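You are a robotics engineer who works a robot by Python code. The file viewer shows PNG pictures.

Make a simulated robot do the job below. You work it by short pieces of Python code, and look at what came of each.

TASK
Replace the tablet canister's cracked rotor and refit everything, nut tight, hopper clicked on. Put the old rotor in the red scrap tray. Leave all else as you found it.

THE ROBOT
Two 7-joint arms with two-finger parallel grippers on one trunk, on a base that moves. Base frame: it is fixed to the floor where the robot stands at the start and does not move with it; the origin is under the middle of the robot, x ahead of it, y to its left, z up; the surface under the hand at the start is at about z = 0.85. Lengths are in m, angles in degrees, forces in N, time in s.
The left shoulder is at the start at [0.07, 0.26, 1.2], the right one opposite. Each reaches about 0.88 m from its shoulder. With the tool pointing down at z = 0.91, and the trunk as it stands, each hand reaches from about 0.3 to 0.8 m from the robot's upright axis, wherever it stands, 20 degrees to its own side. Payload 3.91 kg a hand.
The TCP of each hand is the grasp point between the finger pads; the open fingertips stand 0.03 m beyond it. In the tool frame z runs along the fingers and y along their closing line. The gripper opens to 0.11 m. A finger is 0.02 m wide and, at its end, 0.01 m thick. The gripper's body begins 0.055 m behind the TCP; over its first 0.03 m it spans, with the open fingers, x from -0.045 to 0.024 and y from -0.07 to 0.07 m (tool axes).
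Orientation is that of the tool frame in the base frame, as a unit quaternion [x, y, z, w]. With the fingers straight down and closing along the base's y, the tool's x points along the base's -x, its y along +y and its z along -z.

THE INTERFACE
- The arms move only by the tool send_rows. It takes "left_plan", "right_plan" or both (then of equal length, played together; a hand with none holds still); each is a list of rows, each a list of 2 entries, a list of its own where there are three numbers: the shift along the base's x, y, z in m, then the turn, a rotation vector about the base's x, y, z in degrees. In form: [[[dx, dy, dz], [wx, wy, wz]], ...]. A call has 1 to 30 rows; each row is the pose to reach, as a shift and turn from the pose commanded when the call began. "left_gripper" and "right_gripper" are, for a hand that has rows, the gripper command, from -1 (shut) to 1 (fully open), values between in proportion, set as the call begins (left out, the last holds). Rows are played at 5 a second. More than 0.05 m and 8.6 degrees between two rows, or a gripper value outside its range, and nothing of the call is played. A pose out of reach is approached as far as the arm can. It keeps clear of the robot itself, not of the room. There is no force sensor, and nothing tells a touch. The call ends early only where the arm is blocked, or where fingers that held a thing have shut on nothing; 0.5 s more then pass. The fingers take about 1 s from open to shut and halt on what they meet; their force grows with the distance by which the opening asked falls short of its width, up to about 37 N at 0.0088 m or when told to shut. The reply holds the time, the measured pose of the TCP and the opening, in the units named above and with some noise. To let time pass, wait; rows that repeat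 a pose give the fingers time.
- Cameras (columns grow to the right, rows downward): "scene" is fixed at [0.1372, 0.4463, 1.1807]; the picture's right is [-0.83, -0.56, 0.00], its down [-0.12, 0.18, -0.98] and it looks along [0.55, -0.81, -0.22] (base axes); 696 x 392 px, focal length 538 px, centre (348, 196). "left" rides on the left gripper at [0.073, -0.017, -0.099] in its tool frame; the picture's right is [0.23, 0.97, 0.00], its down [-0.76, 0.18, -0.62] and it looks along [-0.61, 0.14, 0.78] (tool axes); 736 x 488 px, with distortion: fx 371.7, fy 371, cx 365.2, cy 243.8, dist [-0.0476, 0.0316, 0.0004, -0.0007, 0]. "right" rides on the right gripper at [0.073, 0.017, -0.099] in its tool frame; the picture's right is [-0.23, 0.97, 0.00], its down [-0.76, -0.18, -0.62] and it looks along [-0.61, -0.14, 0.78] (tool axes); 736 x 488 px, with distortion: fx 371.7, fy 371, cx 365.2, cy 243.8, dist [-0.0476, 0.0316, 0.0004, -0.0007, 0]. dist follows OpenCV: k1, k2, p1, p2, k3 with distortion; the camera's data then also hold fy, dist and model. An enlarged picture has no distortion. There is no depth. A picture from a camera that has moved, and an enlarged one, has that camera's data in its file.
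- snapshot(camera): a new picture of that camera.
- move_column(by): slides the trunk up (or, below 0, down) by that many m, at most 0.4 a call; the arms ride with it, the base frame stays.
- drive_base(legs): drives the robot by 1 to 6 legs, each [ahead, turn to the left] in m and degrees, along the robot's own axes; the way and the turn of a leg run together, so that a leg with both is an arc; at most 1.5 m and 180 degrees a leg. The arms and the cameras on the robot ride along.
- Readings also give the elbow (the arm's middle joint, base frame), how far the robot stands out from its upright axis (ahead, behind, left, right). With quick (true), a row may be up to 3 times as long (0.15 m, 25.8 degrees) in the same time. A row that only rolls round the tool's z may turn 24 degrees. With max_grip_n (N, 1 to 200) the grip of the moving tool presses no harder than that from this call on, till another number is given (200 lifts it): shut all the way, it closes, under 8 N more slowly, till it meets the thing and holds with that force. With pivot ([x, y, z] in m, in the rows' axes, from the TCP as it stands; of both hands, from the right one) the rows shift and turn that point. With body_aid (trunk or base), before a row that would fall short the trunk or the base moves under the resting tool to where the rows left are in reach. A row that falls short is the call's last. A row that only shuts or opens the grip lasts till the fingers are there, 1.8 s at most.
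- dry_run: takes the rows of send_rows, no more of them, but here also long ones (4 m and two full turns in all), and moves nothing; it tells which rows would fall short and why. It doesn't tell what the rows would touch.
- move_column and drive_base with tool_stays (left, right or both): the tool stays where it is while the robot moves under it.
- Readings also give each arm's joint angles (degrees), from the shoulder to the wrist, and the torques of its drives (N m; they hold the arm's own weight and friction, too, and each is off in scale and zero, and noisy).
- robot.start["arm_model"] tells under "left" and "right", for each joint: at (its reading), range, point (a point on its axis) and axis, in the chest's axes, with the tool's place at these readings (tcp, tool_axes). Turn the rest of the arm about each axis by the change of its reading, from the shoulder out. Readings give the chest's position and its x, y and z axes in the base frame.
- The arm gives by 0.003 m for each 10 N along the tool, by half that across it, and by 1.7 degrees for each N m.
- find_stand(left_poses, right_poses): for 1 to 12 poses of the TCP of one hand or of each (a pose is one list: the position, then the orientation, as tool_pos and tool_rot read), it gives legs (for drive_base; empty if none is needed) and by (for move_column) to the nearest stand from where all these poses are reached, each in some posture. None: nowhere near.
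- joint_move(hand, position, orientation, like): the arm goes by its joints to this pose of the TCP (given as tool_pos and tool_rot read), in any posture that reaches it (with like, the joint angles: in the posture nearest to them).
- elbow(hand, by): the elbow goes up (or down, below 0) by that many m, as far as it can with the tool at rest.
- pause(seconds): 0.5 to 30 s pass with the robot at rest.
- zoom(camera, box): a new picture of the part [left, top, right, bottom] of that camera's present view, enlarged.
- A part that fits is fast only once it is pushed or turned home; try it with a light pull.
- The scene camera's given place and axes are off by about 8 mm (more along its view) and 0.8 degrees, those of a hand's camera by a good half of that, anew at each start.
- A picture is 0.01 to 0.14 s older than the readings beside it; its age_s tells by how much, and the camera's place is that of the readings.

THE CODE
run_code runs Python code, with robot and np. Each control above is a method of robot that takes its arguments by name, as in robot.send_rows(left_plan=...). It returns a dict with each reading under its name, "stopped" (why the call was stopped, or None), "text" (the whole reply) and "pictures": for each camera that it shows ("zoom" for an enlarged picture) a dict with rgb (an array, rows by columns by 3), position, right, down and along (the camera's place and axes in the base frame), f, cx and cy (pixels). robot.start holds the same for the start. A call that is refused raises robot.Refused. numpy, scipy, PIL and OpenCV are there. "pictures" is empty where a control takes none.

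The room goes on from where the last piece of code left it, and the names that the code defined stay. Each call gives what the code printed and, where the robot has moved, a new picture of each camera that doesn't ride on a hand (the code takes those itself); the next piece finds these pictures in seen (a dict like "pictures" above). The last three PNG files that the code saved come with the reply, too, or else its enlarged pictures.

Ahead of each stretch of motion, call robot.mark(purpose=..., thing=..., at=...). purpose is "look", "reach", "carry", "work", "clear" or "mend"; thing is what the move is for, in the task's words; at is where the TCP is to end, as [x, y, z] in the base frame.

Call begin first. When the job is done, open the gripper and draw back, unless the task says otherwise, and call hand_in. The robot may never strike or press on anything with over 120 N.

Request:
begin()

```text
The code runs in /workdir/runs/start0.
t: 0.0
left_tool_pos: [0.3125, 0.0509, 1.0877]
left_tool_rot: [-0.001, 1.0, 0.0, 0.0]
left_width: 0.1101
left_joint angles: [117.7, 6.9, -82.3, 135.0, -76.8, 26.7, -136.8]
left_joint torques: [14.95, 1.7, 5.17, -3.18, 0.11, 0.18, -0.25]
left_elbow: [0.4062, 0.2733, 1.3801]
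right_tool_pos: [0.4452, -0.4513, 1.0789]
right_tool_rot: [-0.001, 1.0, -0.001, 0.0]
right_width: 0.1101
right_joint angles: [-29.1, 132.2, 23.4, 112.6, -63.0, 27.9, 138.9]
right_joint torques: [12.22, 9.52, 3.46, -2.15, -0.01, -0.04, -0.14]
right_elbow: [0.2233, -0.5298, 1.4156]
trunk travel left (down, up): [-0.71, 0.23]
robot x, y, heading: [0.0018, -0.0009, -0.3]
stands out: [0.498, 0.284, 0.35, 0.616]
chest position: [0.0003, 0.0002, 1.2003]
chest axes: [[1.0, 0.0, -0.0001], [0.0, 1.0, 0.0002], [0.0001, -0.0002, 1.0]]
at 0 s; pictures: scene
```

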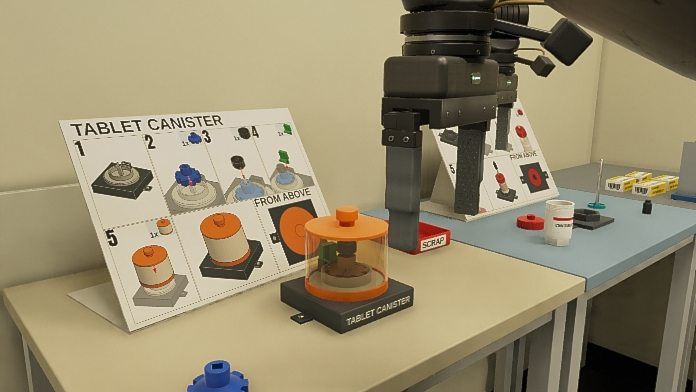

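```python
from PIL import Image
def save(p,name):
    Image.fromarray(np.asarray(p['rgb']).astype('uint8')).save(name)
def zoom(cam,box,name):
    r=robot.zoom(camera=cam,box=box); p=r['pictures']['zoom']; save(p,name); return p
def snap(cam,name):
    r=robot.snapshot(camera=cam); p=r['pictures'][cam]; save(p,name); return p
z1=zoom('scene',[50,100,350,340],'z1.png')
l0=snap('left','l0.png'); r0=snap('right','r0.png')
print({k:v for k,v in l0.items() if k!='rgb'})
print(robot.start['arm_model'])
print(z1['rgb'].shape)
```

```text
{'position': array([0.2392, 0.0332, 1.1859]), 'right': array([-2.276e-01,  9.737e-01,  7.000e-04]), 'down': array([0.761 , 0.1774, 0.6242]), 'along': array([ 0.6076,  0.1426, -0.7813]), 'f': 371.7, 'cx': 365.2, 'cy': 243.8, 'fy': 371.0, 'dist': array([-0.0476,  0.0316,  0.0004, -0.0007,  0.    ]), 'model': 'radial', 'age_s': 0.082}
{'left': {'at': [117.74, 6.94, -82.28, 134.98, -76.84, 26.74, -136.84], 'range': [[-66.0, 170.0], [-23.0, 147.0], [-147.0, 147.0], [2.0, 144.0], [-84.0, 84.0], [-115.0, 115.0], [-172.0, 172.0]], 'point': [[0.0698, 0.188, 0.0], [0.0698, 0.2604, 0.0], [0.1696, 0.2741, 0.0525], [0.4036, 0.2756, 0.1803], [0.2868, 0.0754, 0.1472], [0.3123, 0.0516, 0.078], [0.3124, 0.0515, 0.023]], 'axis': [[0.0, -1.0, 0.0002], [-0.4656, 0.0002, 0.885], [-0.8785, -0.121, -0.4622], [0.4758, -0.1336, -0.8694], [-0.6521, 0.6097, -0.4505], [0.683, 0.7304, -0.0003], [-0.0003, 0.0006, 1.0]], 'slides': [False, False, False, False, False, False, False], 'tcp': [0.3124, 0.0514, -0.112], 'tool_axes': [[-1.0, -0.0013, -0.0003], [-0.0013, 1.0, -0.0006], [0.0003, -0.0006, -1.0]]}, 'right': {'at': [-29.12, 132.21, 23.41, 112.64, -63.02, 27.95, 138.9], 'range': [[-66.0, 170.0], [-23.0, 147.0], [-147.0, 147.0], [2.0, 144.0], [-84.0, 84.0], [-115.0, 115.0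], [-172.0, 172.0]], 'point': [[0.0698, -0.1876, 0.0001], [0.0698, -0.2599, 0.0001], [0.1069, -0.344, 0.0668], [0.2228, -0.5319, 0.2164], [0.4166, -0.4266, 0.1379], [0.444, -0.4505, 0.0695], [0.444, -0.4505, 0.0145]], 'axis': [[0.0, -1.0, 0.0002], [-0.8737, 0.0001, 0.4865], [0.3269, -0.7406, 0.5871], [-0.0164, 0.6166, 0.7871], [0.6654, -0.5808, 0.4689], [0.6577, 0.7533, -0.0001], [0.0001, -0.0003, -1.0]], 'slides': [False, False, False, False, False, False, False], 'tcp': [0.444, -0.4506, -0.1205], 'tool_axes': [[-1.0, 0.0003, -0.0001], [0.0003, 1.0, -0.0003], [0.0001, -0.0003, -1.0]]}}
(392, 696, 3)
at 0 s; pictures: z1.png, l0.png, r0.png
```

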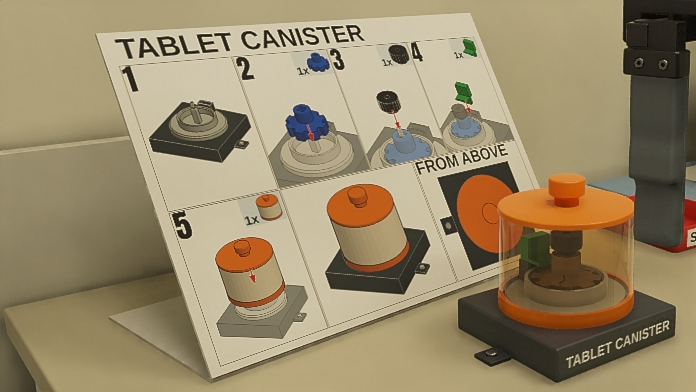

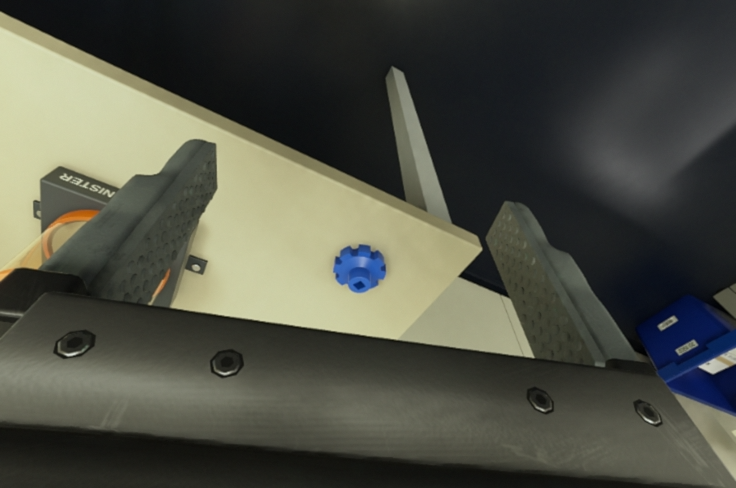

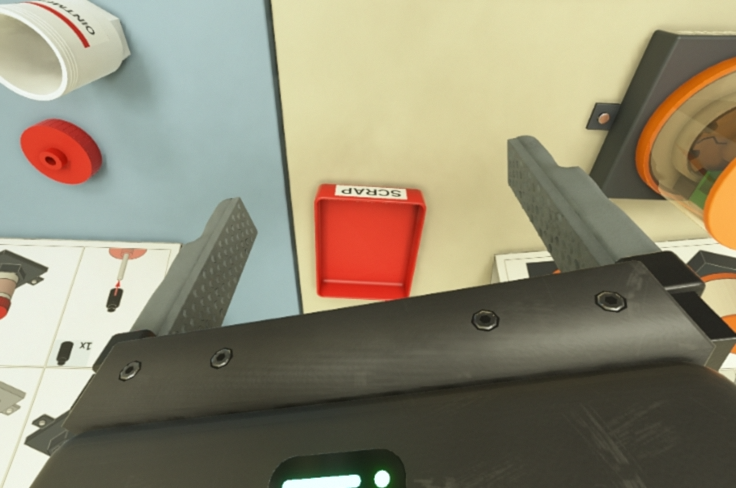

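```python
z1=zoom('scene',[140,120,256,220],'z1.png')
z2=zoom('scene',[215,115,331,215],'z2.png')
z3=zoom('scene',[270,195,430,340],'z3.png')
print({k:v for k,v in z3.items() if k!='rgb'})
```

```text
{'position': array([0.1372, 0.4463, 1.1807]), 'right': array([-0.8291, -0.5591,  0.    ]), 'down': array([-0.1215,  0.1802, -0.9761]), 'along': array([ 0.5457, -0.8093, -0.2173]), 'f': 1455.8, 'cx': 342.6, 'cy': 2.7, 'age_s': 0.095}
at 0 s; pictures: z1.png, z2.png, z3.png
```

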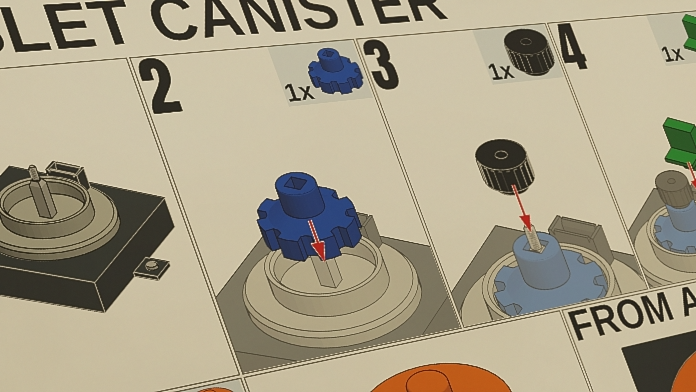

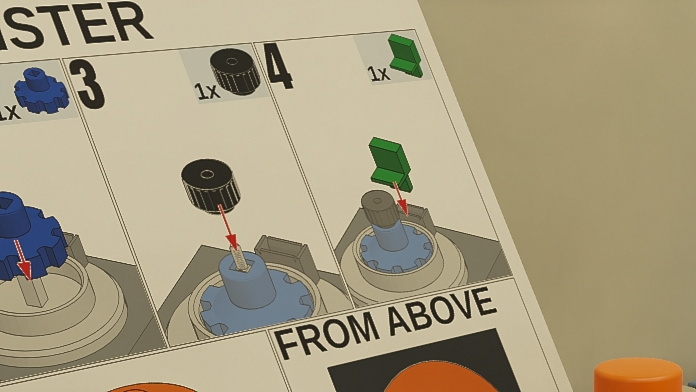

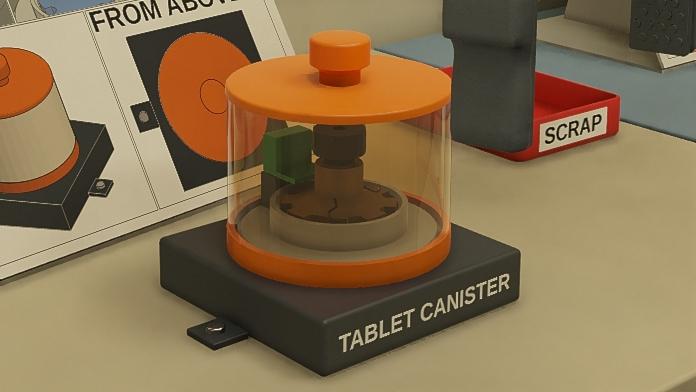

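```python
z1=zoom('scene',[295,225,405,290],'z1.png')
z2=zoom('scene',[255,135,325,200],'z2.png')
z3=zoom('scene',[85,145,165,210],'z3.png')
```

```text
at 0 s; pictures: z1.png, z2.png, z3.png
```

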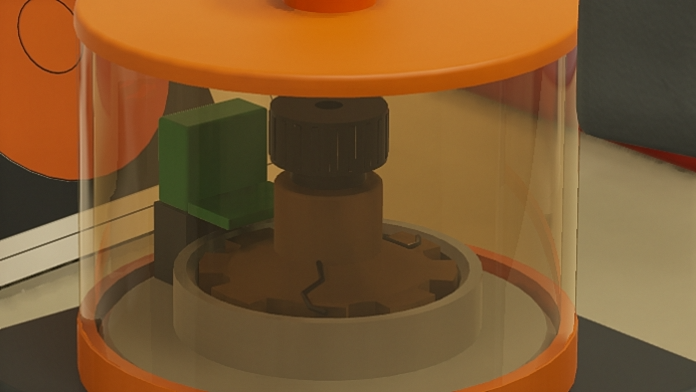

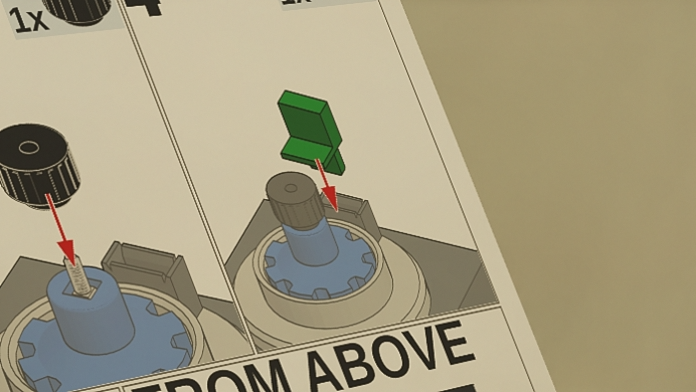

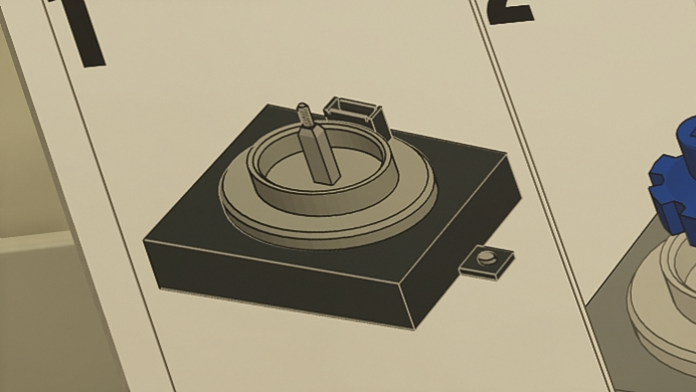

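```python
z1=zoom('scene',[100,200,280,320],'z1.png')
z2=zoom('scene',[165,330,275,392],'z2.png')
z3=zoom('left',[300,228,422,309],'z3.png')
```

```text
at 0 s; pictures: z1.png, z2.png, z3.png
```

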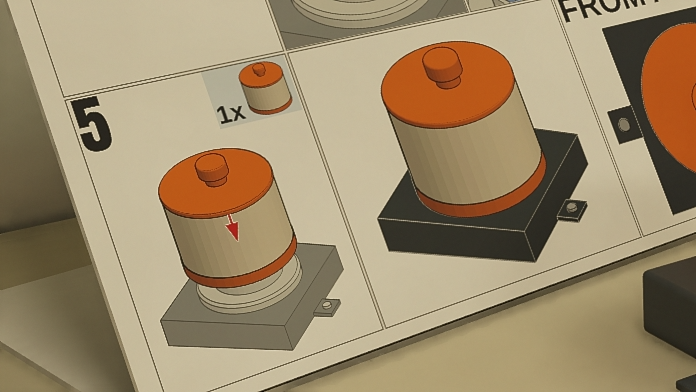

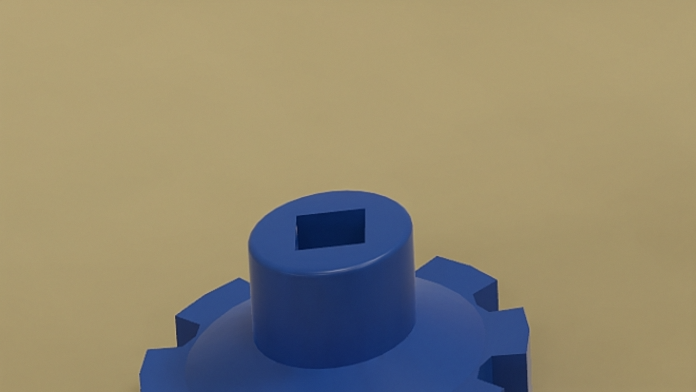

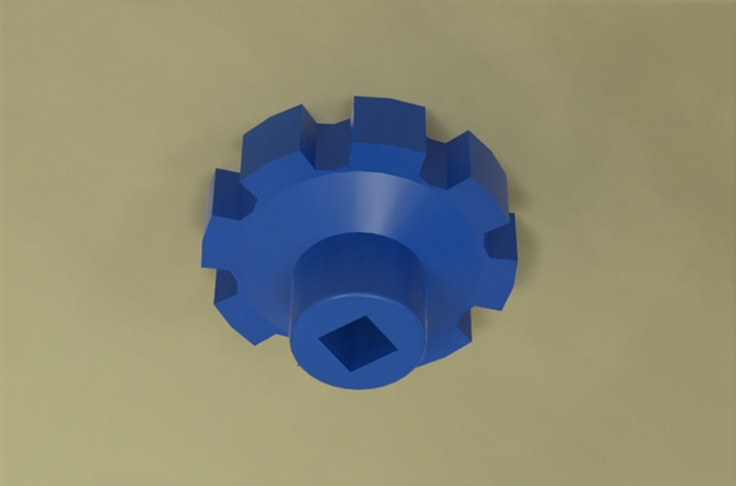

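```python
import cv2
from scipy.spatial.transform import Rotation as Rot
def cam_axes(p):
    return np.array([p['right'],p['down'],p['along']],float).T
def ray(p,uv):
    fx=p['f']; fy=p.get('fy',fx) or fx
    if p.get('dist') is not None:
        K=np.array([[fx,0,p['cx']],[0,fy,p['cy']],[0,0,1.]])
        x,y=cv2.undistortPoints(np.array([[uv]],float),K,np.array(p['dist'],float))[0,0]
    else:
        x=(uv[0]-p['cx'])/fx; y=(uv[1]-p['cy'])/fy
    d=cam_axes(p)@np.array([x,y,1.]); return np.array(p['position'],float),d/np.linalg.norm(d)
def onz(p,uv,z):
    o,d=ray(p,uv); return o+d*(z-o[2])/d[2]
def proj(p,X):
    X=np.atleast_2d(X); c=(X-np.array(p['position']))@cam_axes(p)
    x=c[:,0]/c[:,2]; y=c[:,1]/c[:,2]
    fx=p['f']; fy=p.get('fy',fx) or fx
    if p.get('dist') is not None:
        k1,k2,p1,p2,k3=p['dist']; r2=x*x+y*y; s=1+k1*r2+k2*r2*r2+k3*r2**3
        x,y=x*s+2*p1*x*y+p2*(r2+2*x*x), y*s+p1*(r2+2*y*y)+2*p2*x*y
    return np.stack([fx*x+p['cx'],fy*y+p['cy']],1)
def tri(obs):
    A=np.zeros((3,3));b=np.zeros(3);rs=[]
    for p,uv in obs:
        o,d=ray(p,uv);M=np.eye(3)-np.outer(d,d);A+=M;b+=M@o;rs.append((o,M))
    X=np.linalg.solve(A,b)
    return X,[float(np.linalg.norm(M@(X-o))) for o,M in rs]
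np.set_printoptions(precision=4,suppress=True)
s0=snap('scene','s0.png')
zrot_s=z2; zrot_l=z3
print('rotor top',tri([(z2,(331,229)),(z3,(358,343))]))
for a,b in [((296,215),(351,372)),((365,208),(318,338)),((365,242),(366,315)),((296,250),(398,349))]:
    print(tri([(z2,a),(z3,b)]))
print('left screw',tri([(s0,(303,317)),(l0,(197,267))]))
print('right screw',onz(r0,(604,118),0.855), 'left',onz(l0,(197,267),0.855))
for uv in [(321,184),(425,190),(411,298),(317,297)]: print('tray',onz(r0,uv,0.875))
for uv in [(585,279),(4,290),(130,332),(68,294)]: print('tbl',onz(s0,uv,0.85))
for uv in [(480,248),(400,338),(0,26),(215,128)]: print('tbl l',onz(l0,uv,0.85))
for uv in [(272,0),(304,310),(495,254)]: print('tbl r',onz(r0,uv,0.85))
zr=zoom('right',[540,10,736,260],'z1.png')
zl=zoom('left',[0,150,240,310],'z2.png')
zs=zoom('scene',[280,200,420,340],'z3.png')
```

```text
rotor top (array([0.5383, 0.0964, 0.8817]), [0.001080044873533657, 0.001080044873533597])
(array([0.5462, 0.0968, 0.8819]), [0.0011203038524835764, 0.0011203038524834335])
(array([0.5385, 0.0886, 0.8818]), [0.0010387294545063732, 0.001038729454506217])
(array([0.5304, 0.0962, 0.8819]), [0.0010374537452999882, 0.0010374537452997757])
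(array([0.538 , 0.1043, 0.8818]), [0.0010641661417942244, 0.0010641661417940893])
left screw (array([ 0.5799, -0.0972,  0.8523]), [0.00039775593499616693, 0.0003977559349963015])
right screw [ 0.5283 -0.2525  0.855 ] left [ 0.5777 -0.0962  0.855 ]
tray [ 0.5255 -0.5106  0.875 ]
tray [ 0.5536 -0.4181  0.875 ]
tray [ 0.6955 -0.4531  0.875 ]
tray [ 0.6686 -0.5603  0.875 ]
tbl [ 0.2829 -0.4778  0.85  ]
tbl [1.0364 0.0875 0.85  ]
tbl [0.7437 0.0631 0.85  ]
tbl [0.9366 0.0395 0.85  ]
tbl l [0.476  0.2271 0.85  ]
tbl l [0.6603 0.184  0.85  ]
tbl l [ 0.3508 -0.2365  0.85  ]
tbl l [ 0.3973 -0.0734  0.85  ]
tbl r [ 0.3804 -0.5062  0.85  ]
tbl r [ 0.7132 -0.5951  0.85  ]
tbl r [ 0.6719 -0.3487  0.85  ]
at 0 s; pictures: z1.png, z2.png, z3.png
```

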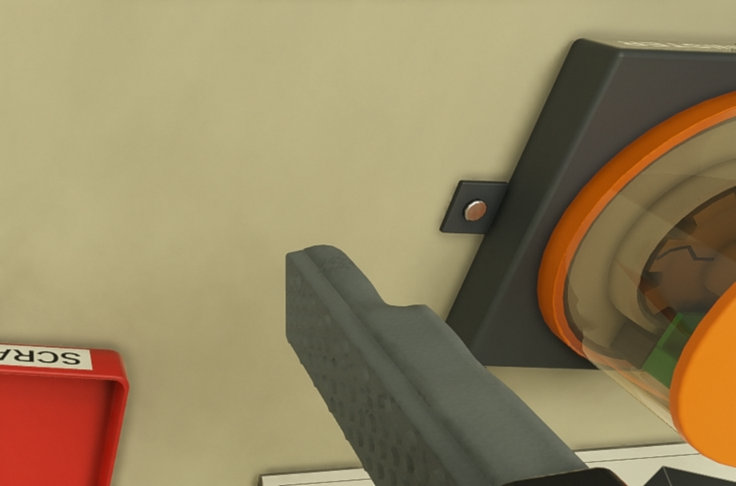

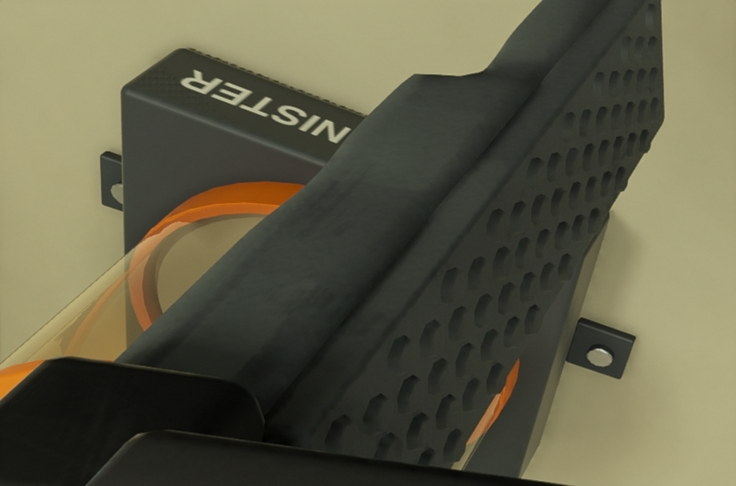

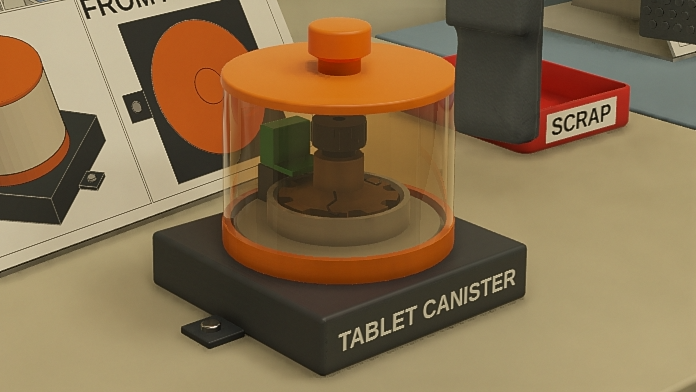

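```python
print('FR top',tri([(zs,(526,245)),(zl,(123,90)),(zr,(621,52))]))
print('FR top lr',tri([(zl,(123,90)),(zr,(621,52))]))
print('FR bot',tri([(zs,(525,296)),(zl,(183,48)),(zr,(580,40))]))
print('FR bot lr',tri([(zl,(183,48)),(zr,(580,40))]))
print('R screw',tri([(zl,(119,192)),(zr,(476,210))]))
print('R tab',tri([(zl,(100,154)),(zr,(461,183))]),tri([(zl,(101,205)),(zr,(441,232))]))
print('L screw',tri([(zl,(599,357)),(zs,(210,323))]))
for n,uv in [('FL',(324,319)),('BL',(154,233)),('FR',(526,245))]: print(n,onz(zs,uv,0.874))
print(onz(zr,(480,365),0.874),onz(zr,(621,52),0.874))
C=np.array([0.554,-0.175])
def height_on_axis(p,uv,C):
    o,d=ray(p,uv); t=np.dot(C-o[:2],d[:2])/np.dot(d[:2],d[:2]); return o+d*t
for n,uv in [('knob top',(340,25)),('knob L',(308,26)),('knob R',(371,26)),('knob bottom',(308,52)),('lid top',(339,70)),('lid L',(220,73)),('lid R',(456,73)),('nut top',(338,117)),('nutL',(311,121)),('nutR',(366,121)),('nut bot',(311,146)),('hub top',(312,154)),('hubR',(364,154)),('hub bot',(312,184)),('ring top L',(266,196)),('ring top R',(410,196)),('hop bottom L',(222,248)),('hop bottom R',(454,248))]:
    print(n,height_on_axis(zs,uv,C))
```

```text
FR top (array([ 0.4694, -0.223 ,  0.8792]), [0.002760667347653006, 0.002393806196200101, 0.003306637356318245])
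FR top lr (array([ 0.4676, -0.2239,  0.8811]), [0.002215186246713215, 0.0022151862467130606])
FR bot (array([ 0.469 , -0.2218,  0.8518]), [0.0026311683353768614, 0.002597151929025347, 0.0024497171353564068])
FR bot lr (array([ 0.4673, -0.2227,  0.8545]), [0.001552602548045239, 0.0015526025480454354])
R screw (array([ 0.5275, -0.2547,  0.8608]), [0.0019940655227885986, 0.001994065522788569])
R tab (array([ 0.5157, -0.2605,  0.856 ]), [0.00219696846882219, 0.002196968468822201]) (array([ 0.5376, -0.2661,  0.8568]), [0.002824611387020119, 0.002824611387020296])
L screw (array([ 0.5841, -0.0991,  0.8517]), [0.0012218139967165825, 0.001221813996716643])
FL [ 0.5137 -0.0966  0.874 ]
BL [ 0.6516 -0.134   0.874 ]
FR [ 0.4767 -0.2315  0.874 ]
[ 0.6016 -0.248   0.874 ] [ 0.4676 -0.2202  0.874 ]
knob top [ 0.5565 -0.1733  0.9952]
knob L [ 0.5698 -0.1638  0.9948]
knob R [ 0.5432 -0.182   0.9947]
knob bottom [ 0.5698 -0.1638  0.981 ]
lid top [ 0.5569 -0.173   0.9713]
lid L [ 0.6043 -0.1346  0.9713]
lid R [ 0.5048 -0.2029  0.971 ]
nut top [ 0.5574 -0.1727  0.9461]
nutL [ 0.5687 -0.1646  0.944 ]
nutR [ 0.5452 -0.1807  0.944 ]
nut bot [ 0.5688 -0.1646  0.9305]
hub top [ 0.5684 -0.1649  0.9261]
hubR [ 0.5461 -0.1802  0.926 ]
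hub bot [ 0.5684 -0.1648  0.9096]
ring top L [ 0.5873 -0.1498  0.9037]
ring top R [ 0.5252 -0.1925  0.9034]
hop bottom L [ 0.6048 -0.1341  0.876 ]
hop bottom R [ 0.5043 -0.2031  0.8756]
at 0 s; pictures: none, as the robot has not moved
```

```python
R0=Rot.from_quat([0,1,0,0])
def Ryaw(a): return Rot.from_euler('z',a,degrees=True)*R0
def yaw_of(R):
    m=(R*R0.inv()).as_matrix(); return np.degrees(np.arctan2(m[1,0],m[0,0]))
r=robot.snapshot(camera='right'); print(r.keys()); print(r['text'])
P=[];Q=[]
for i in range(10):
    r=robot.snapshot(camera='scene'); P.append(r['right_tool_pos']); Q.append(r['right_tool_rot'])
print(np.mean(P,0),np.std(P,0),np.mean(Q,0),np.std(Q,0))
d=robot.dry_run(right_plan=[[[0.11,0.277,-0.02],[0,0,20]],[[0.11,0.277,-0.075],[0,0,20]]]); print(d)
```

```text
dict_keys(['stopped', 'text', 'taken', 'pictures'])
taken
Traceback (most recent call last):
  File "code7", line 8, in <module>
    r=robot.snapshot(camera='scene'); P.append(r['right_tool_pos']); Q.append(r['right_tool_rot'])
                                               ~^^^^^^^^^^^^^^^^^^
KeyError: 'right_tool_pos'
at 0 s; pictures: none, as the robot has not moved
```

```python
P=[]
for i in range(6):
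    p=robot.snapshot(camera='right')['pictures']['right']; P.append(np.r_[p['position'],p['along'],p['right']])
print(np.array(P))
print({k:v for k,v in robot.start.items() if k not in('pictures','text','arm_model')})
d=robot.dry_run(right_plan=[[[0.11,0.277,-0.02],[0,0,20]],[[0.11,0.277,-0.075],[0,0,20]]]); print(d)
for yaw in [-107,-17,73]:
    d=robot.dry_run(left_plan=[[[0.283,-0.238,-0.05],[0,0,yaw]],[[0.283,-0.238,-0.135],[0,0,yaw]]]); print(yaw,d)
```

```text
[[ 0.3692 -0.4327  1.1767  0.6074 -0.1408 -0.7819  0.227   0.9739  0.001 ]
 [ 0.3692 -0.4327  1.1767  0.6074 -0.1408 -0.7819  0.227   0.9739  0.001 ]
 [ 0.3692 -0.4327  1.1767  0.6074 -0.1408 -0.7819  0.227   0.9739  0.001 ]
 [ 0.3692 -0.4327  1.1767  0.6074 -0.1408 -0.7819  0.227   0.9739  0.001 ]
 [ 0.3692 -0.4327  1.1767  0.6074 -0.1408 -0.7819  0.227   0.9739  0.001 ]
 [ 0.3692 -0.4327  1.1767  0.6074 -0.1408 -0.7819  0.227   0.9739  0.001 ]]
{'stopped': None, 't': 0.0, 'left_tool_pos': [0.3125, 0.0509, 1.0877], 'left_tool_rot': [-0.001, 1.0, 0.0, 0.0], 'left_width': 0.1101, 'left_joint angles': [117.7, 6.9, -82.3, 135.0, -76.8, 26.7, -136.8], 'left_joint torques': [14.95, 1.7, 5.17, -3.18, 0.11, 0.18, -0.25], 'left_elbow': [0.4062, 0.2733, 1.3801], 'right_tool_pos': [0.4452, -0.4513, 1.0789], 'right_tool_rot': [-0.001, 1.0, -0.001, 0.0], 'right_width': 0.1101, 'right_joint angles': [-29.1, 132.2, 23.4, 112.6, -63.0, 27.9, 138.9], 'right_joint torques': [12.22, 9.52, 3.46, -2.15, -0.01, -0.04, -0.14], 'right_elbow': [0.2233, -0.5298, 1.4156], 'trunk travel left (down, up)': [-0.71, 0.23], 'robot x, y, heading': [0.0018, -0.0009, -0.3], 'stands out': [0.498, 0.284, 0.35, 0.616], 'chest position': [0.0003, 0.0002, 1.2003], 'chest axes': [[1.0, 0.0, -0.0001], [0.0, 1.0, 0.0002], [0.0001, -0.0002, 1.0]]}
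{'stopped': None, 'text': 'right hand would fall short: row 1, 2 (row 1: joint 2, 5 at its end (1 is at the shoulder); short by 0.087 m and 5.0 degrees; another posture of the arm reaches the last pose; with body_aid the robot looks for a place from which the rows are in reach)', 'right hand would fall short': 'row 1, 2 (row 1: joint 2, 5 at its end (1 is at the shoulder); short by 0.087 m and 5.0 degrees; another posture of the arm reaches the last pose; with body_aid the robot looks for a place from which the rows are in reach)', 'pictures': {}}
-107 {'stopped': None, 'text': "left hand would fall short: row 1, 2 (row 1: the arm would meet the robot's body; short by 0.267 m and 76.0 degrees; no clear posture reaches the last pose from here; it does with the tool turned by [-9.0, -29.0, 0.0] degrees about the base axes; with body_aid the robot looks for a place from which the rows are in reach)", 'left hand would fall short': "row 1, 2 (row 1: the arm would meet the robot's body; short by 0.267 m and 76.0 degrees; no clear posture reaches the last pose from here; it does with the tool turned by [-9.0, -29.0, 0.0] degrees about the base axes; with body_aid the robot looks for a place from which the rows are in reach)", 'pictures': {}}
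-17 {'stopped': None, 'text': "left hand would fall short: row 1, 2 (row 1: the arm would meet the robot's body; short by 0.147 m and 6.0 degrees; no clear posture reaches the last pose from here; it does with the tool turned by [-9.0, -29.0, 0.0] degrees about the base axes; with body_aid the robot looks for a place from which the rows are in reach)", 'left hand would fall short': "row 1, 2 (row 1: the arm would meet the robot's body; short by 0.147 m and 6.0 degrees; no clear posture reaches the last pose from here; it does with the tool turned by [-9.0, -29.0, 0.0] degrees about the base axes; with body_aid the robot looks for a place from which the rows are in reach)", 'pictures': {}}
73 {'stopped': None, 'text': 'left hand would fall short: row 1, 2 (row 1: joint 2 at its end (1 is at the shoulder); short by 0.104 m and 20.0 degrees; no clear posture reaches the last pose from here; it does with the tool turned by [-9.0, -29.0, 0.0] degrees about the base axes; with body_aid the robot looks for a place from which the rows are in reach)', 'left hand would fall short': 'row 1, 2 (row 1: joint 2 at its end (1 is at the shoulder); short by 0.104 m and 20.0 degrees; no clear posture reaches the last pose from here; it does with the tool turned by [-9.0, -29.0, 0.0] degrees about the base axes; with body_aid the robot looks for a place from which the rows are in reach)', 'pictures': {}}
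at 0 s; pictures: scene
```

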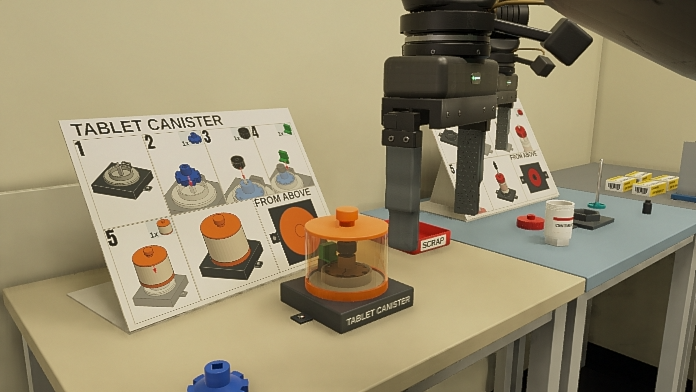

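```python
from scipy.optimize import least_squares, minimize
AM=robot.start['arm_model']
def rodr(a,t):
    K=np.array([[0,-a[2],a[1]],[a[2],0,-a[0]],[-a[1],a[0],0]]);return np.eye(3)+np.sin(t)*K+(1-np.cos(t))*K@K
ARM={h:dict(at=np.array(AM[h]['at']),rng=np.array(AM[h]['range']),pt=np.array(AM[h]['point']),ax=np.array([np.array(a)/np.linalg.norm(a) for a in AM[h]['axis']]),tcp=np.array(AM[h]['tcp']),R=Rot.from_matrix(np.array(AM[h]['tool_axes']).T).as_matrix()) for h in AM}
def fk(h,q,full=False):
    m=ARM[h];R=np.eye(3);t=np.zeros(3);pts=[];axs=[]
    for i in range(7):
        pts.append(R@m['pt'][i]+t);axs.append(R@m['ax'][i])
        Ri=rodr(m['ax'][i],np.radians(q[i]-m['at'][i]));ti=m['pt'][i]-Ri@m['pt'][i]
        t=R@ti+t;R=R@Ri
    p=R@m['tcp']+t;Rt=R@m['R']
    if full:
        pts=np.array(pts);axs=np.array(axs)
        J=np.vstack([np.cross(axs,p-pts).T,axs.T])
        return p,Rt,pts,J
    return p,Rt
def ik(h,p,R,q0,marg=3,it=80):
    m=ARM[h];q=np.array(q0,float);lo=m['rng'][:,0]+marg;hi=m['rng'][:,1]-marg
    for k in range(it):
        pp,RR,pts,J=fk(h,q,True)
        e=np.r_[p-pp,0.3*Rot.from_matrix(R@RR.T).as_rotvec()]
        if np.linalg.norm(e)<1e-4: return q,True
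        J=J.copy();J[3:]*=0.3
        free=np.ones(7,bool)
        for _ in range(3):
            Jf=J*free
            dq=np.degrees(Jf.T@np.linalg.solve(Jf@Jf.T+1e-4*np.eye(6),e))
            bad=((q<=lo)&(dq<0))|((q>=hi)&(dq>0))
            if not (bad&free).any():break
            free&=~bad
        s=min(1,20/max(1e-9,np.abs(dq).max()));q=np.clip(q+s*dq,lo,hi)
    return q,False
rng=np.random.default_rng(0)
def sols(h,p,R,n=40):
    out=[]
    for i in range(n):
        q0=rng.uniform(ARM[h]['rng'][:,0]+5,ARM[h]['rng'][:,1]-5)
        q,ok=ik(h,np.array(p),R,q0)
        if ok: out.append(q)
    return out
def margin(h,q): return np.minimum(q-ARM[h]['rng'][:,0],ARM[h]['rng'][:,1]-q)
np.set_printoptions(precision=4,suppress=True,linewidth=160)
import time;t0=time.time()
S=sols('right',[0.555,-0.174,0.96-1.2],Ryaw(60).as_matrix(),60)
for q in sorted(S,key=lambda q:q[0]): print(q.round(0),fk('right',q,True)[2][3].round(3))
print(time.time()-t0)
def pose(p,yaw): return list(map(float,p))+list(map(float,Ryaw(yaw).as_quat()))
RP=[pose([0.555,-0.174,1.10],20),pose([0.555,-0.174,0.94],20),pose([0.555,-0.174,0.96],200),pose([0.44,-0.36,0.98],20),pose([0.61,-0.485,0.9],20)]
LP=[pose([0.538,0.096,0.897],0),pose([0.596,-0.187,0.955],-17),pose([0.596,-0.187,1.02],-17)]
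print(robot.find_stand(right_poses=RP)['text'])
print(robot.find_stand(right_poses=RP,left_poses=LP)['text'])
print(robot.find_stand(right_poses=RP+[pose([0.538,0.096,0.897],45)])['text'])
```

```text
[ 100.   22. -103.   91.  -81.    9.   99.] [ 0.428 -0.371  0.057]
[ 100.   22. -103.   91.  -81.    9.   99.] [ 0.428 -0.371  0.057]
[ 100.   22. -103.   91.  -81.    9.   99.] [ 0.428 -0.371  0.057]
[ 102.   21. -105.   92.  -79.   11.  100.] [ 0.427 -0.37   0.066]
[ 105.   21. -111.   93.  -74.   13.  101.] [ 0.425 -0.366  0.082]
[ 105.   20. -112.   93.  -73.   13.  102.] [ 0.425 -0.365  0.084]
[ 110.   18. -121.   94.  -64.   17.  105.] [ 0.42  -0.353  0.112]
[ 117.   14. -134.   96.  -50.   22.  110.] [ 0.413 -0.33   0.148]
[ 121.   10. -144.   98.  -40.   24.  114.] [ 0.406 -0.308  0.17 ]
0.9938321113586426
legs: [[0.075, 0.0]]
by: 0.0
legs: [[0.0, -63.4], [0.1677, 0.0], [0.0, 63.4]]
by: -0.1
legs: [[0.075, 0.0]]
by: 0.0
at 0 s; pictures: scene
```

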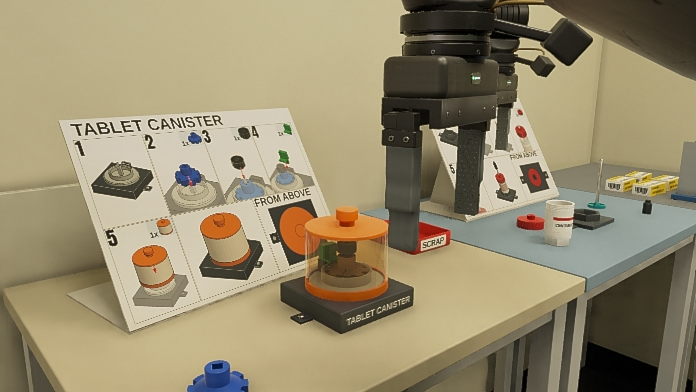

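```python
RP2=RP+[pose([0.538,0.096,0.897],45)]
LP2=[pose([0.596,-0.187,0.955],-17),pose([0.596,-0.187,1.00],-17)]
print(robot.find_stand(right_poses=RP2,left_poses=LP2)['text'])
def to_chest(st,p,R):
    x,y,hd,z=st;Rz=Rot.from_euler('z',hd,degrees=True)
    return Rz.inv().apply(np.array(p)-[x,y,z]),(Rz.inv()*R).as_matrix()
def best(h,p,R,q0):
    # maximise min margin of joints 1..6 along self-motion
    save_rng=ARM[h]['rng'][6].copy();ARM[h]['rng'][6]=[-999,999]
    bq=None;bm=-1;q=np.array(q0,float)
    for mg in [0,4,8,12,16,20,25]:
        q,ok=ik(h,p,R,q,marg=mg,it=40)
        if not ok:break
        bq,bm=q,mg
    ARM[h]['rng'][6]=save_rng
    return bm,bq
qR=[110,18,-121,94,-64,17,105];qL=[117,7,-100,100,-70,26,-100]
TR=[[0.555,-0.174,1.09],[0.555,-0.174,0.94],[0.46,-0.36,0.98],[0.59,-0.48,0.9],[0.538,0.096,0.897]]
TL=[[0.596,-0.187,0.955],[0.596,-0.187,1.0]]
for z in [1.1,1.2,1.3]:
  for d in [0,0.06,0.12]:
    for hd in [0,-6,-12]:
        st=(d*np.cos(np.radians(hd/2)),d*np.sin(np.radians(hd/2)),hd,z)
        a=[best('right',*to_chest(st,p,Ryaw(0)),qR) for p in TR];b=[best('left',*to_chest(st,p,Ryaw(0)),qL) for p in TL]
        print(z,d,hd,[x[0] for x in a],[x[0] for x in b],None if a[-1][1] is None else a[-1][1].round(),None if b[0][1] is None else b[0][1].round())
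```

```text
legs: None
by: None
1.1 0 0 [25, 25, 25, 25, 25] [-1, -1] [ 107.  -19. -110.   58.  -77.   27.  168.] None
1.1 0 -6 [25, 25, 25, 25, -1] [-1, -1] None None
1.1 0 -12 [25, 25, 25, 25, -1] [-1, -1] None None
1.1 0.06 0 [25, 25, 25, 25, 25] [-1, -1] [ 108.  -15. -103.   77.  -76.   20.  183.] None
1.1 0.06 -6 [25, 25, 25, 25, -1] [-1, -1] None None
1.1 0.06 -12 [25, 25, 25, 25, -1] [25, 25] None [ 119.  -18. -125.   62.  -62.   44. -175.]
1.1 0.12 0 [25, 25, 25, 25, 25] [-1, -1] [ 108.  -14. -100.   92.  -75.   17.  196.] None
1.1 0.12 -6 [25, 25, 25, 25, 25] [25, -1] [ 109.  -22. -100.   83.  -75.   20.  190.] [ 121.  -23. -116.   68.  -63.   41. -170.]
1.1 0.12 -12 [25, 25, 25, 25, -1] [25, 25] None [ 121.  -14. -115.   79.  -63.   36. -164.]
1.2 0 0 [25, 25, 25, 25, 25] [-1, -1] [  95.  -20. -113.   55.  -72.   18.  167.] None
1.2 0 -6 [25, 25, 25, 25, -1] [-1, -1] None None
1.2 0 -12 [25, 25, 25, 25, -1] [-1, -1] None None
1.2 0.06 0 [25, 25, 25, 25, 25] [-1, -1] [  96.  -16. -109.   74.  -72.   11.  181.] None
1.2 0.06 -6 [25, 25, 25, 25, -1] [-1, -1] None None
1.2 0.06 -12 [25, 25, 25, 25, -1] [25, 25] None [ 109.  -18. -127.   64.  -58.   34. -172.]
1.2 0.12 0 [25, 25, 25, 25, 25] [-1, -1] [  96.  -16. -106.   88.  -72.    7.  194.] None
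1.2 0.12 -6 [25, 25, 25, 25, 25] [25, 25] [  94.  -23. -104.   79.  -76.    7.  186.] [ 106.  -23. -114.   66.  -67.   26. -173.]
1.2 0.12 -12 [25, 25, 25, 25, -1] [25, 25] None [ 110.  -15. -119.   79.  -59.   25. -162.]
1.3 0 0 [25, 25, 25, 25, -1] [-1, -1] None None
1.3 0 -6 [25, 25, 25, 25, -1] [-1, -1] None None
1.3 0 -12 [25, 25, 25, 25, -1] [-1, -1] None None
1.3 0.06 0 [25, 25, 25, 25, 25] [-1, -1] [  84.  -18. -115.   65.  -67.    4.  175.] None
1.3 0.06 -6 [25, 25, 25, 25, -1] [-1, -1] None None
1.3 0.06 -12 [25, 25, 25, 25, -1] [25, 25] None [  97.  -20. -132.   58.  -53.   28. -173.]
1.3 0.12 0 [25, 25, 25, 25, 25] [-1, -1] [  84.  -17. -113.   79.  -68.   -2.  187.] None
1.3 0.12 -6 [25, 25, 25, 25, 25] [-1, 25] [ 74. -23. -99.  65. -81. -12. 172.] None
1.3 0.12 -12 [25, 25, 25, 25, -1] [25, 25] None [  99.  -17. -125.   74.  -55.   18. -164.]
at 0 s; pictures: scene
```

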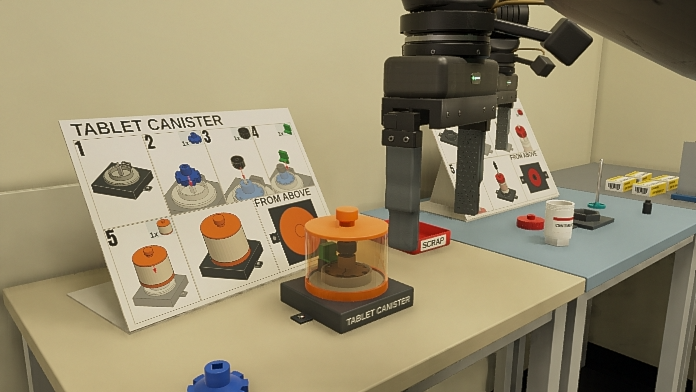

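```python
def best(h,p,R,q0):
    save_rng=ARM[h]['rng'][6].copy();ARM[h]['rng'][6]=[-999,999]
    bq=None;bm=-1;q=np.array(q0,float)
    for mg in [0,3,6,9,12,16,20,25]:
        q=np.clip(q,ARM[h]['rng'][:,0]+mg,ARM[h]['rng'][:,1]-mg)
        q,ok=ik(h,p,R,q,marg=mg,it=40)
        if not ok:break
        bq,bm=q,mg
    ARM[h]['rng'][6]=save_rng
    return bm,bq
er=np.array([np.cos(np.radians(-16)),np.sin(np.radians(-16)),0]);et=np.array([-er[1],er[0],0])
opts={'tan20':Rot.from_rotvec(et*np.radians(-20))*Ryaw(-16),'tan35':Rot.from_rotvec(et*np.radians(-35))*Ryaw(-16),'rad20':Rot.from_rotvec(er*np.radians(-20))*Ryaw(74),'rad35':Rot.from_rotvec(er*np.radians(-35))*Ryaw(74),'up':Ryaw(-16)}
for z in [1.1,1.2]:
  for d in [0.08,0.12,0.16]:
    for hd in [0,-4,-8,-16]:
        st=(d*np.cos(np.radians(hd/2)),d*np.sin(np.radians(hd/2)),hd,z)
        a=[best('right',*to_chest(st,p,Ryaw(0)),qR)[0] for p in TR]
        b={k:[best('left',*to_chest(st,p,R),qL)[0] for p in TL] for k,R in opts.items()}
        print(z,d,hd,a,b)
for k,R in opts.items():
    print(k,robot.find_stand(right_poses=RP2,left_poses=[list(p)+list(map(float,R.as_quat())) for p in TL])['text'])
```

```text
1.1 0.08 0 [20, 20, 9, 9, 6] {'tan20': [-1, -1], 'tan35': [0, 0], 'rad20': [3, 3], 'rad35': [12, 12], 'up': [-1, -1]}
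1.1 0.08 -4 [20, 25, 12, 12, 3] {'tan20': [3, 0], 'tan35': [3, 3], 'rad20': [9, 9], 'rad35': [20, 20], 'up': [-1, -1]}
1.1 0.08 -8 [20, 25, 16, 12, -1] {'tan20': [6, 6], 'tan35': [6, 9], 'rad20': [16, 16], 'rad35': [25, 25], 'up': [0, -1]}
1.1 0.08 -16 [20, 20, 20, 16, -1] {'tan20': [16, 16], 'tan35': [12, 16], 'rad20': [25, 25], 'rad35': [25, 25], 'up': [12, 12]}
1.1 0.12 0 [20, 16, 0, 9, 9] {'tan20': [-1, -1], 'tan35': [-1, -1], 'rad20': [6, 6], 'rad35': [16, 16], 'up': [-1, -1]}
1.1 0.12 -4 [20, 20, 3, 12, 3] {'tan20': [3, 3], 'tan35': [3, 3], 'rad20': [12, 12], 'rad35': [20, 20], 'up': [-1, -1]}
1.1 0.12 -8 [25, 25, 6, 12, -1] {'tan20': [6, 6], 'tan35': [6, 6], 'rad20': [16, 16], 'rad35': [25, 25], 'up': [3, 3]}
1.1 0.12 -16 [25, 25, 16, 16, -1] {'tan20': [16, 16], 'tan35': [12, 12], 'rad20': [25, 25], 'rad35': [25, 25], 'up': [16, 12]}
1.1 0.16 0 [20, 9, -1, 6, 6] {'tan20': [-1, -1], 'tan35': [-1, -1], 'rad20': [6, 9], 'rad35': [16, 16], 'up': [-1, -1]}
1.1 0.16 -4 [20, 12, -1, 9, 3] {'tan20': [0, 3], 'tan35': [0, 0], 'rad20': [12, 12], 'rad35': [20, 20], 'up': [-1, -1]}
1.1 0.16 -8 [20, 20, 0, 12, -1] {'tan20': [6, 6], 'tan35': [3, 3], 'rad20': [20, 20], 'rad35': [25, 25], 'up': [3, 3]}
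1.1 0.16 -16 [25, 25, 6, 16, -1] {'tan20': [12, 16], 'tan35': [9, 12], 'rad20': [25, 25], 'rad35': [25, 25], 'up': [16, 16]}
1.2 0.08 0 [20, 20, 6, 16, 6] {'tan20': [-1, -1], 'tan35': [0, 0], 'rad20': [3, 3], 'rad35': [12, 12], 'up': [-1, -1]}
1.2 0.08 -4 [25, 20, 12, 16, 0] {'tan20': [3, 3], 'tan35': [3, 3], 'rad20': [9, 9], 'rad35': [20, 20], 'up': [-1, -1]}
1.2 0.08 -8 [25, 25, 12, 20, -1] {'tan20': [6, 6], 'tan35': [6, 6], 'rad20': [16, 16], 'rad35': [25, 25], 'up': [0, 0]}
1.2 0.08 -16 [20, 20, 20, 20, -1] {'tan20': [16, 16], 'tan35': [12, 12], 'rad20': [25, 25], 'rad35': [25, 25], 'up': [12, 12]}
1.2 0.12 0 [20, 20, 0, 16, 6] {'tan20': [-1, -1], 'tan35': [-1, -1], 'rad20': [6, 6], 'rad35': [16, 16], 'up': [-1, -1]}
1.2 0.12 -4 [25, 25, 3, 16, 3] {'tan20': [0, 0], 'tan35': [0, 0], 'rad20': [12, 12], 'rad35': [20, 20], 'up': [-1, -1]}
1.2 0.12 -8 [25, 25, 6, 16, -1] {'tan20': [6, 6], 'tan35': [3, 3], 'rad20': [16, 16], 'rad35': [25, 25], 'up': [3, 3]}
1.2 0.12 -16 [25, 20, 12, 20, -1] {'tan20': [12, 12], 'tan35': [9, 9], 'rad20': [25, 25], 'rad35': [25, 25], 'up': [12, 16]}
1.2 0.16 0 [12, 12, -1, 12, 6] {'tan20': [-1, -1], 'tan35': [-1, -1], 'rad20': [6, 6], 'rad35': [16, 16], 'up': [-1, -1]}
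1.2 0.16 -4 [16, 16, -1, 16, 0] {'tan20': [0, 0], 'tan35': [-1, -1], 'rad20': [12, 12], 'rad35': [20, 20], 'up': [-1, -1]}
1.2 0.16 -8 [20, 20, -1, 16, -1] {'tan20': [3, 6], 'tan35': [0, 0], 'rad20': [20, 20], 'rad35': [25, 25], 'up': [3, 3]}
1.2 0.16 -16 [25, 20, 6, 20, -1] {'tan20': [12, 12], 'tan35': [6, 6], 'rad20': [25, 25], 'rad35': [25, 25], 'up': [16, 16]}
tan20 legs: [[0.0, 45.0], [0.1061, 0.0], [0.0, -60.0]]
by: 0.0
tan35 legs: [[0.075, 0.0]]
by: 0.0
rad20 legs: [[0.0, 26.6], [0.1677, 0.0], [0.0, -41.6]]
by: 0.1
rad35 legs: [[0.0, 26.6], [0.1677, 0.0], [0.0, -41.6]]
by: 0.1
up legs: None
by: None
at 0 s; pictures: scene
```

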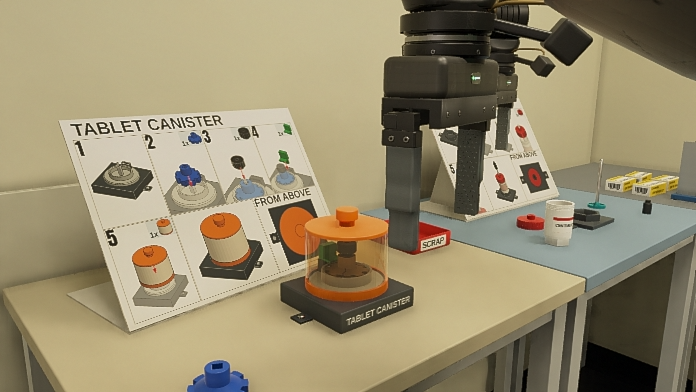

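```python
def feas(h,st,p,R):
    pc,Rc=to_chest(st,p,R)
    ps=[list(map(float,pc+[0,0,1.2]))+list(map(float,Rot.from_matrix(Rc).as_quat()))]
    r=robot.find_stand(**{h+'_poses':ps})
    return int(r['legs']==[] and r['by']==0)
opts={'up74':Ryaw(74),'up164':Ryaw(164),'tan25':Rot.from_rotvec(et*np.radians(-25))*Ryaw(164),'rad20':Rot.from_rotvec(er*np.radians(-20))*Ryaw(74),'rad30':Rot.from_rotvec(er*np.radians(-30))*Ryaw(74),'rad30b':Rot.from_rotvec(er*np.radians(-30))*Ryaw(254)}
t0=time.time()
for d,hd in [(0.08,0),(0.08,-3),(0.11,0),(0.11,-3),(0.11,-6),(0.08,-12),(0.08,-16)]:
    st=(d*np.cos(np.radians(hd/2)),d*np.sin(np.radians(hd/2)),hd,1.2)
    print(d,hd,[feas('right',st,p,Ryaw(90)) for p in [[0.538,0.096,0.897],[0.538,0.096,0.96]]],{k:feas('left',st,TL[0],R) for k,R in opts.items()},round(time.time()-t0))
```

```text
0.08 0 [1, 1] {'up74': 0, 'up164': 0, 'tan25': 0, 'rad20': 0, 'rad30': 0, 'rad30b': 0} 2
0.08 -3 [1, 1] {'up74': 0, 'up164': 0, 'tan25': 1, 'rad20': 0, 'rad30': 0, 'rad30b': 0} 6
0.11 0 [1, 1] {'up74': 0, 'up164': 0, 'tan25': 0, 'rad20': 0, 'rad30': 0, 'rad30b': 0} 8
0.11 -3 [1, 1] {'up74': 0, 'up164': 0, 'tan25': 1, 'rad20': 0, 'rad30': 1, 'rad30b': 1} 10
0.11 -6 [1, 1] {'up74': 0, 'up164': 0, 'tan25': 1, 'rad20': 1, 'rad30': 1, 'rad30b': 1} 12
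0.08 -12 [0, 0] {'up74': 0, 'up164': 0, 'tan25': 1, 'rad20': 1, 'rad30': 1, 'rad30b': 1} 14
0.08 -16 [0, 0] {'up74': 1, 'up164': 1, 'tan25': 1, 'rad20': 1, 'rad30': 1, 'rad30b': 1} 16
at 0 s; pictures: scene
```

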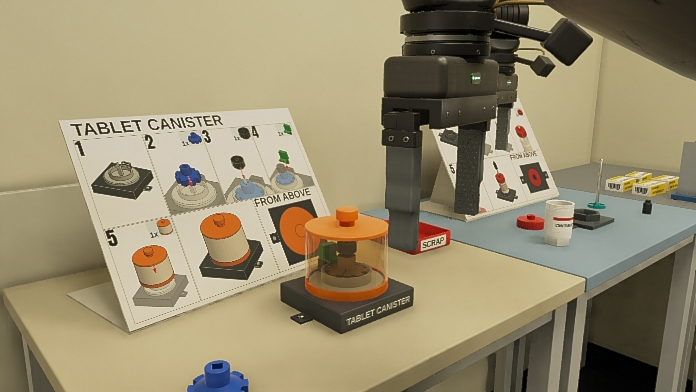

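```python
LOG=[]
def show(r,hs=('left','right')):
    global last
    last=r;LOG.append({k:v for k,v in r.items() if k!='pictures'})
    print('t',r.get('t'),'stopped',r['stopped'])
    for h in hs:
        R=Rot.from_quat(r[h+'_tool_rot'])
        print(h,r[h+'_tool_pos'],'yaw %.2f'%yaw_of(R),'z',R.apply([0,0,1]).round(4),'w',r[h+'_width'],'\n  q',r[h+'_joint angles'],'\n  tq',r[h+'_joint torques'])
robot.mark(purpose='reach',thing='hopper',at=[0.555,-0.174,1.006])
r=robot.drive_base(legs=[[0.11,-4.5]]);show(r);print(r['text'])
l1=snap('left','l0.png'); r1=snap('right','r0.png')
```

```text
t 1.9 stopped None
left [0.4231, 0.0228, 1.0892] yaw -4.59 z [ 0.002  -0.0001 -1.    ] w 0.1101 
  q [117.7, 6.9, -82.3, 135.0, -76.8, 26.7, -136.8] 
  tq [14.99, 1.65, 5.2, -2.87, 0.08, 0.06, -0.23]
right [0.5166, -0.4885, 1.0796] yaw -4.59 z [ 0.  0. -1.] w 0.1101 
  q [-29.1, 132.2, 23.4, 112.6, -63.0, 28.0, 138.9] 
  tq [11.89, 9.27, 3.24, -2.25, -0.05, -0.16, -0.08]
t: 1.9
left_tool_pos: [0.4231, 0.0228, 1.0892]
left_tool_rot: [0.04, 0.999, 0.0, 0.001]
left_width: 0.1101
left_joint angles: [117.7, 6.9, -82.3, 135.0, -76.8, 26.7, -136.8]
left_joint torques: [14.99, 1.65, 5.2, -2.87, 0.08, 0.06, -0.23]
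left_elbow: [0.5335, 0.2387, 1.3794]
right_tool_pos: [0.5166, -0.4885, 1.0796]
right_tool_rot: [0.04, 0.999, 0.0, 0.0]
right_width: 0.1101
right_joint angles: [-29.1, 132.2, 23.4, 112.6, -63.0, 28.0, 138.9]
right_joint torques: [11.89, 9.27, 3.24, -2.25, -0.05, -0.16, -0.08]
right_elbow: [0.2897, -0.5506, 1.4166]
trunk travel left (down, up): [-0.71, 0.23]
robot x, y, heading: [0.1074, -0.0086, -4.5]
stands out: [0.497, 0.284, 0.351, 0.616]
chest position: [0.1084, -0.0045, 1.1997]
chest axes: [[0.9968, -0.0793, 0.0009], [0.0793, 0.9968, -0.0001], [-0.0009, 0.0001, 1.0]]
at 2 s; pictures: scene, l0.png, r0.png
```

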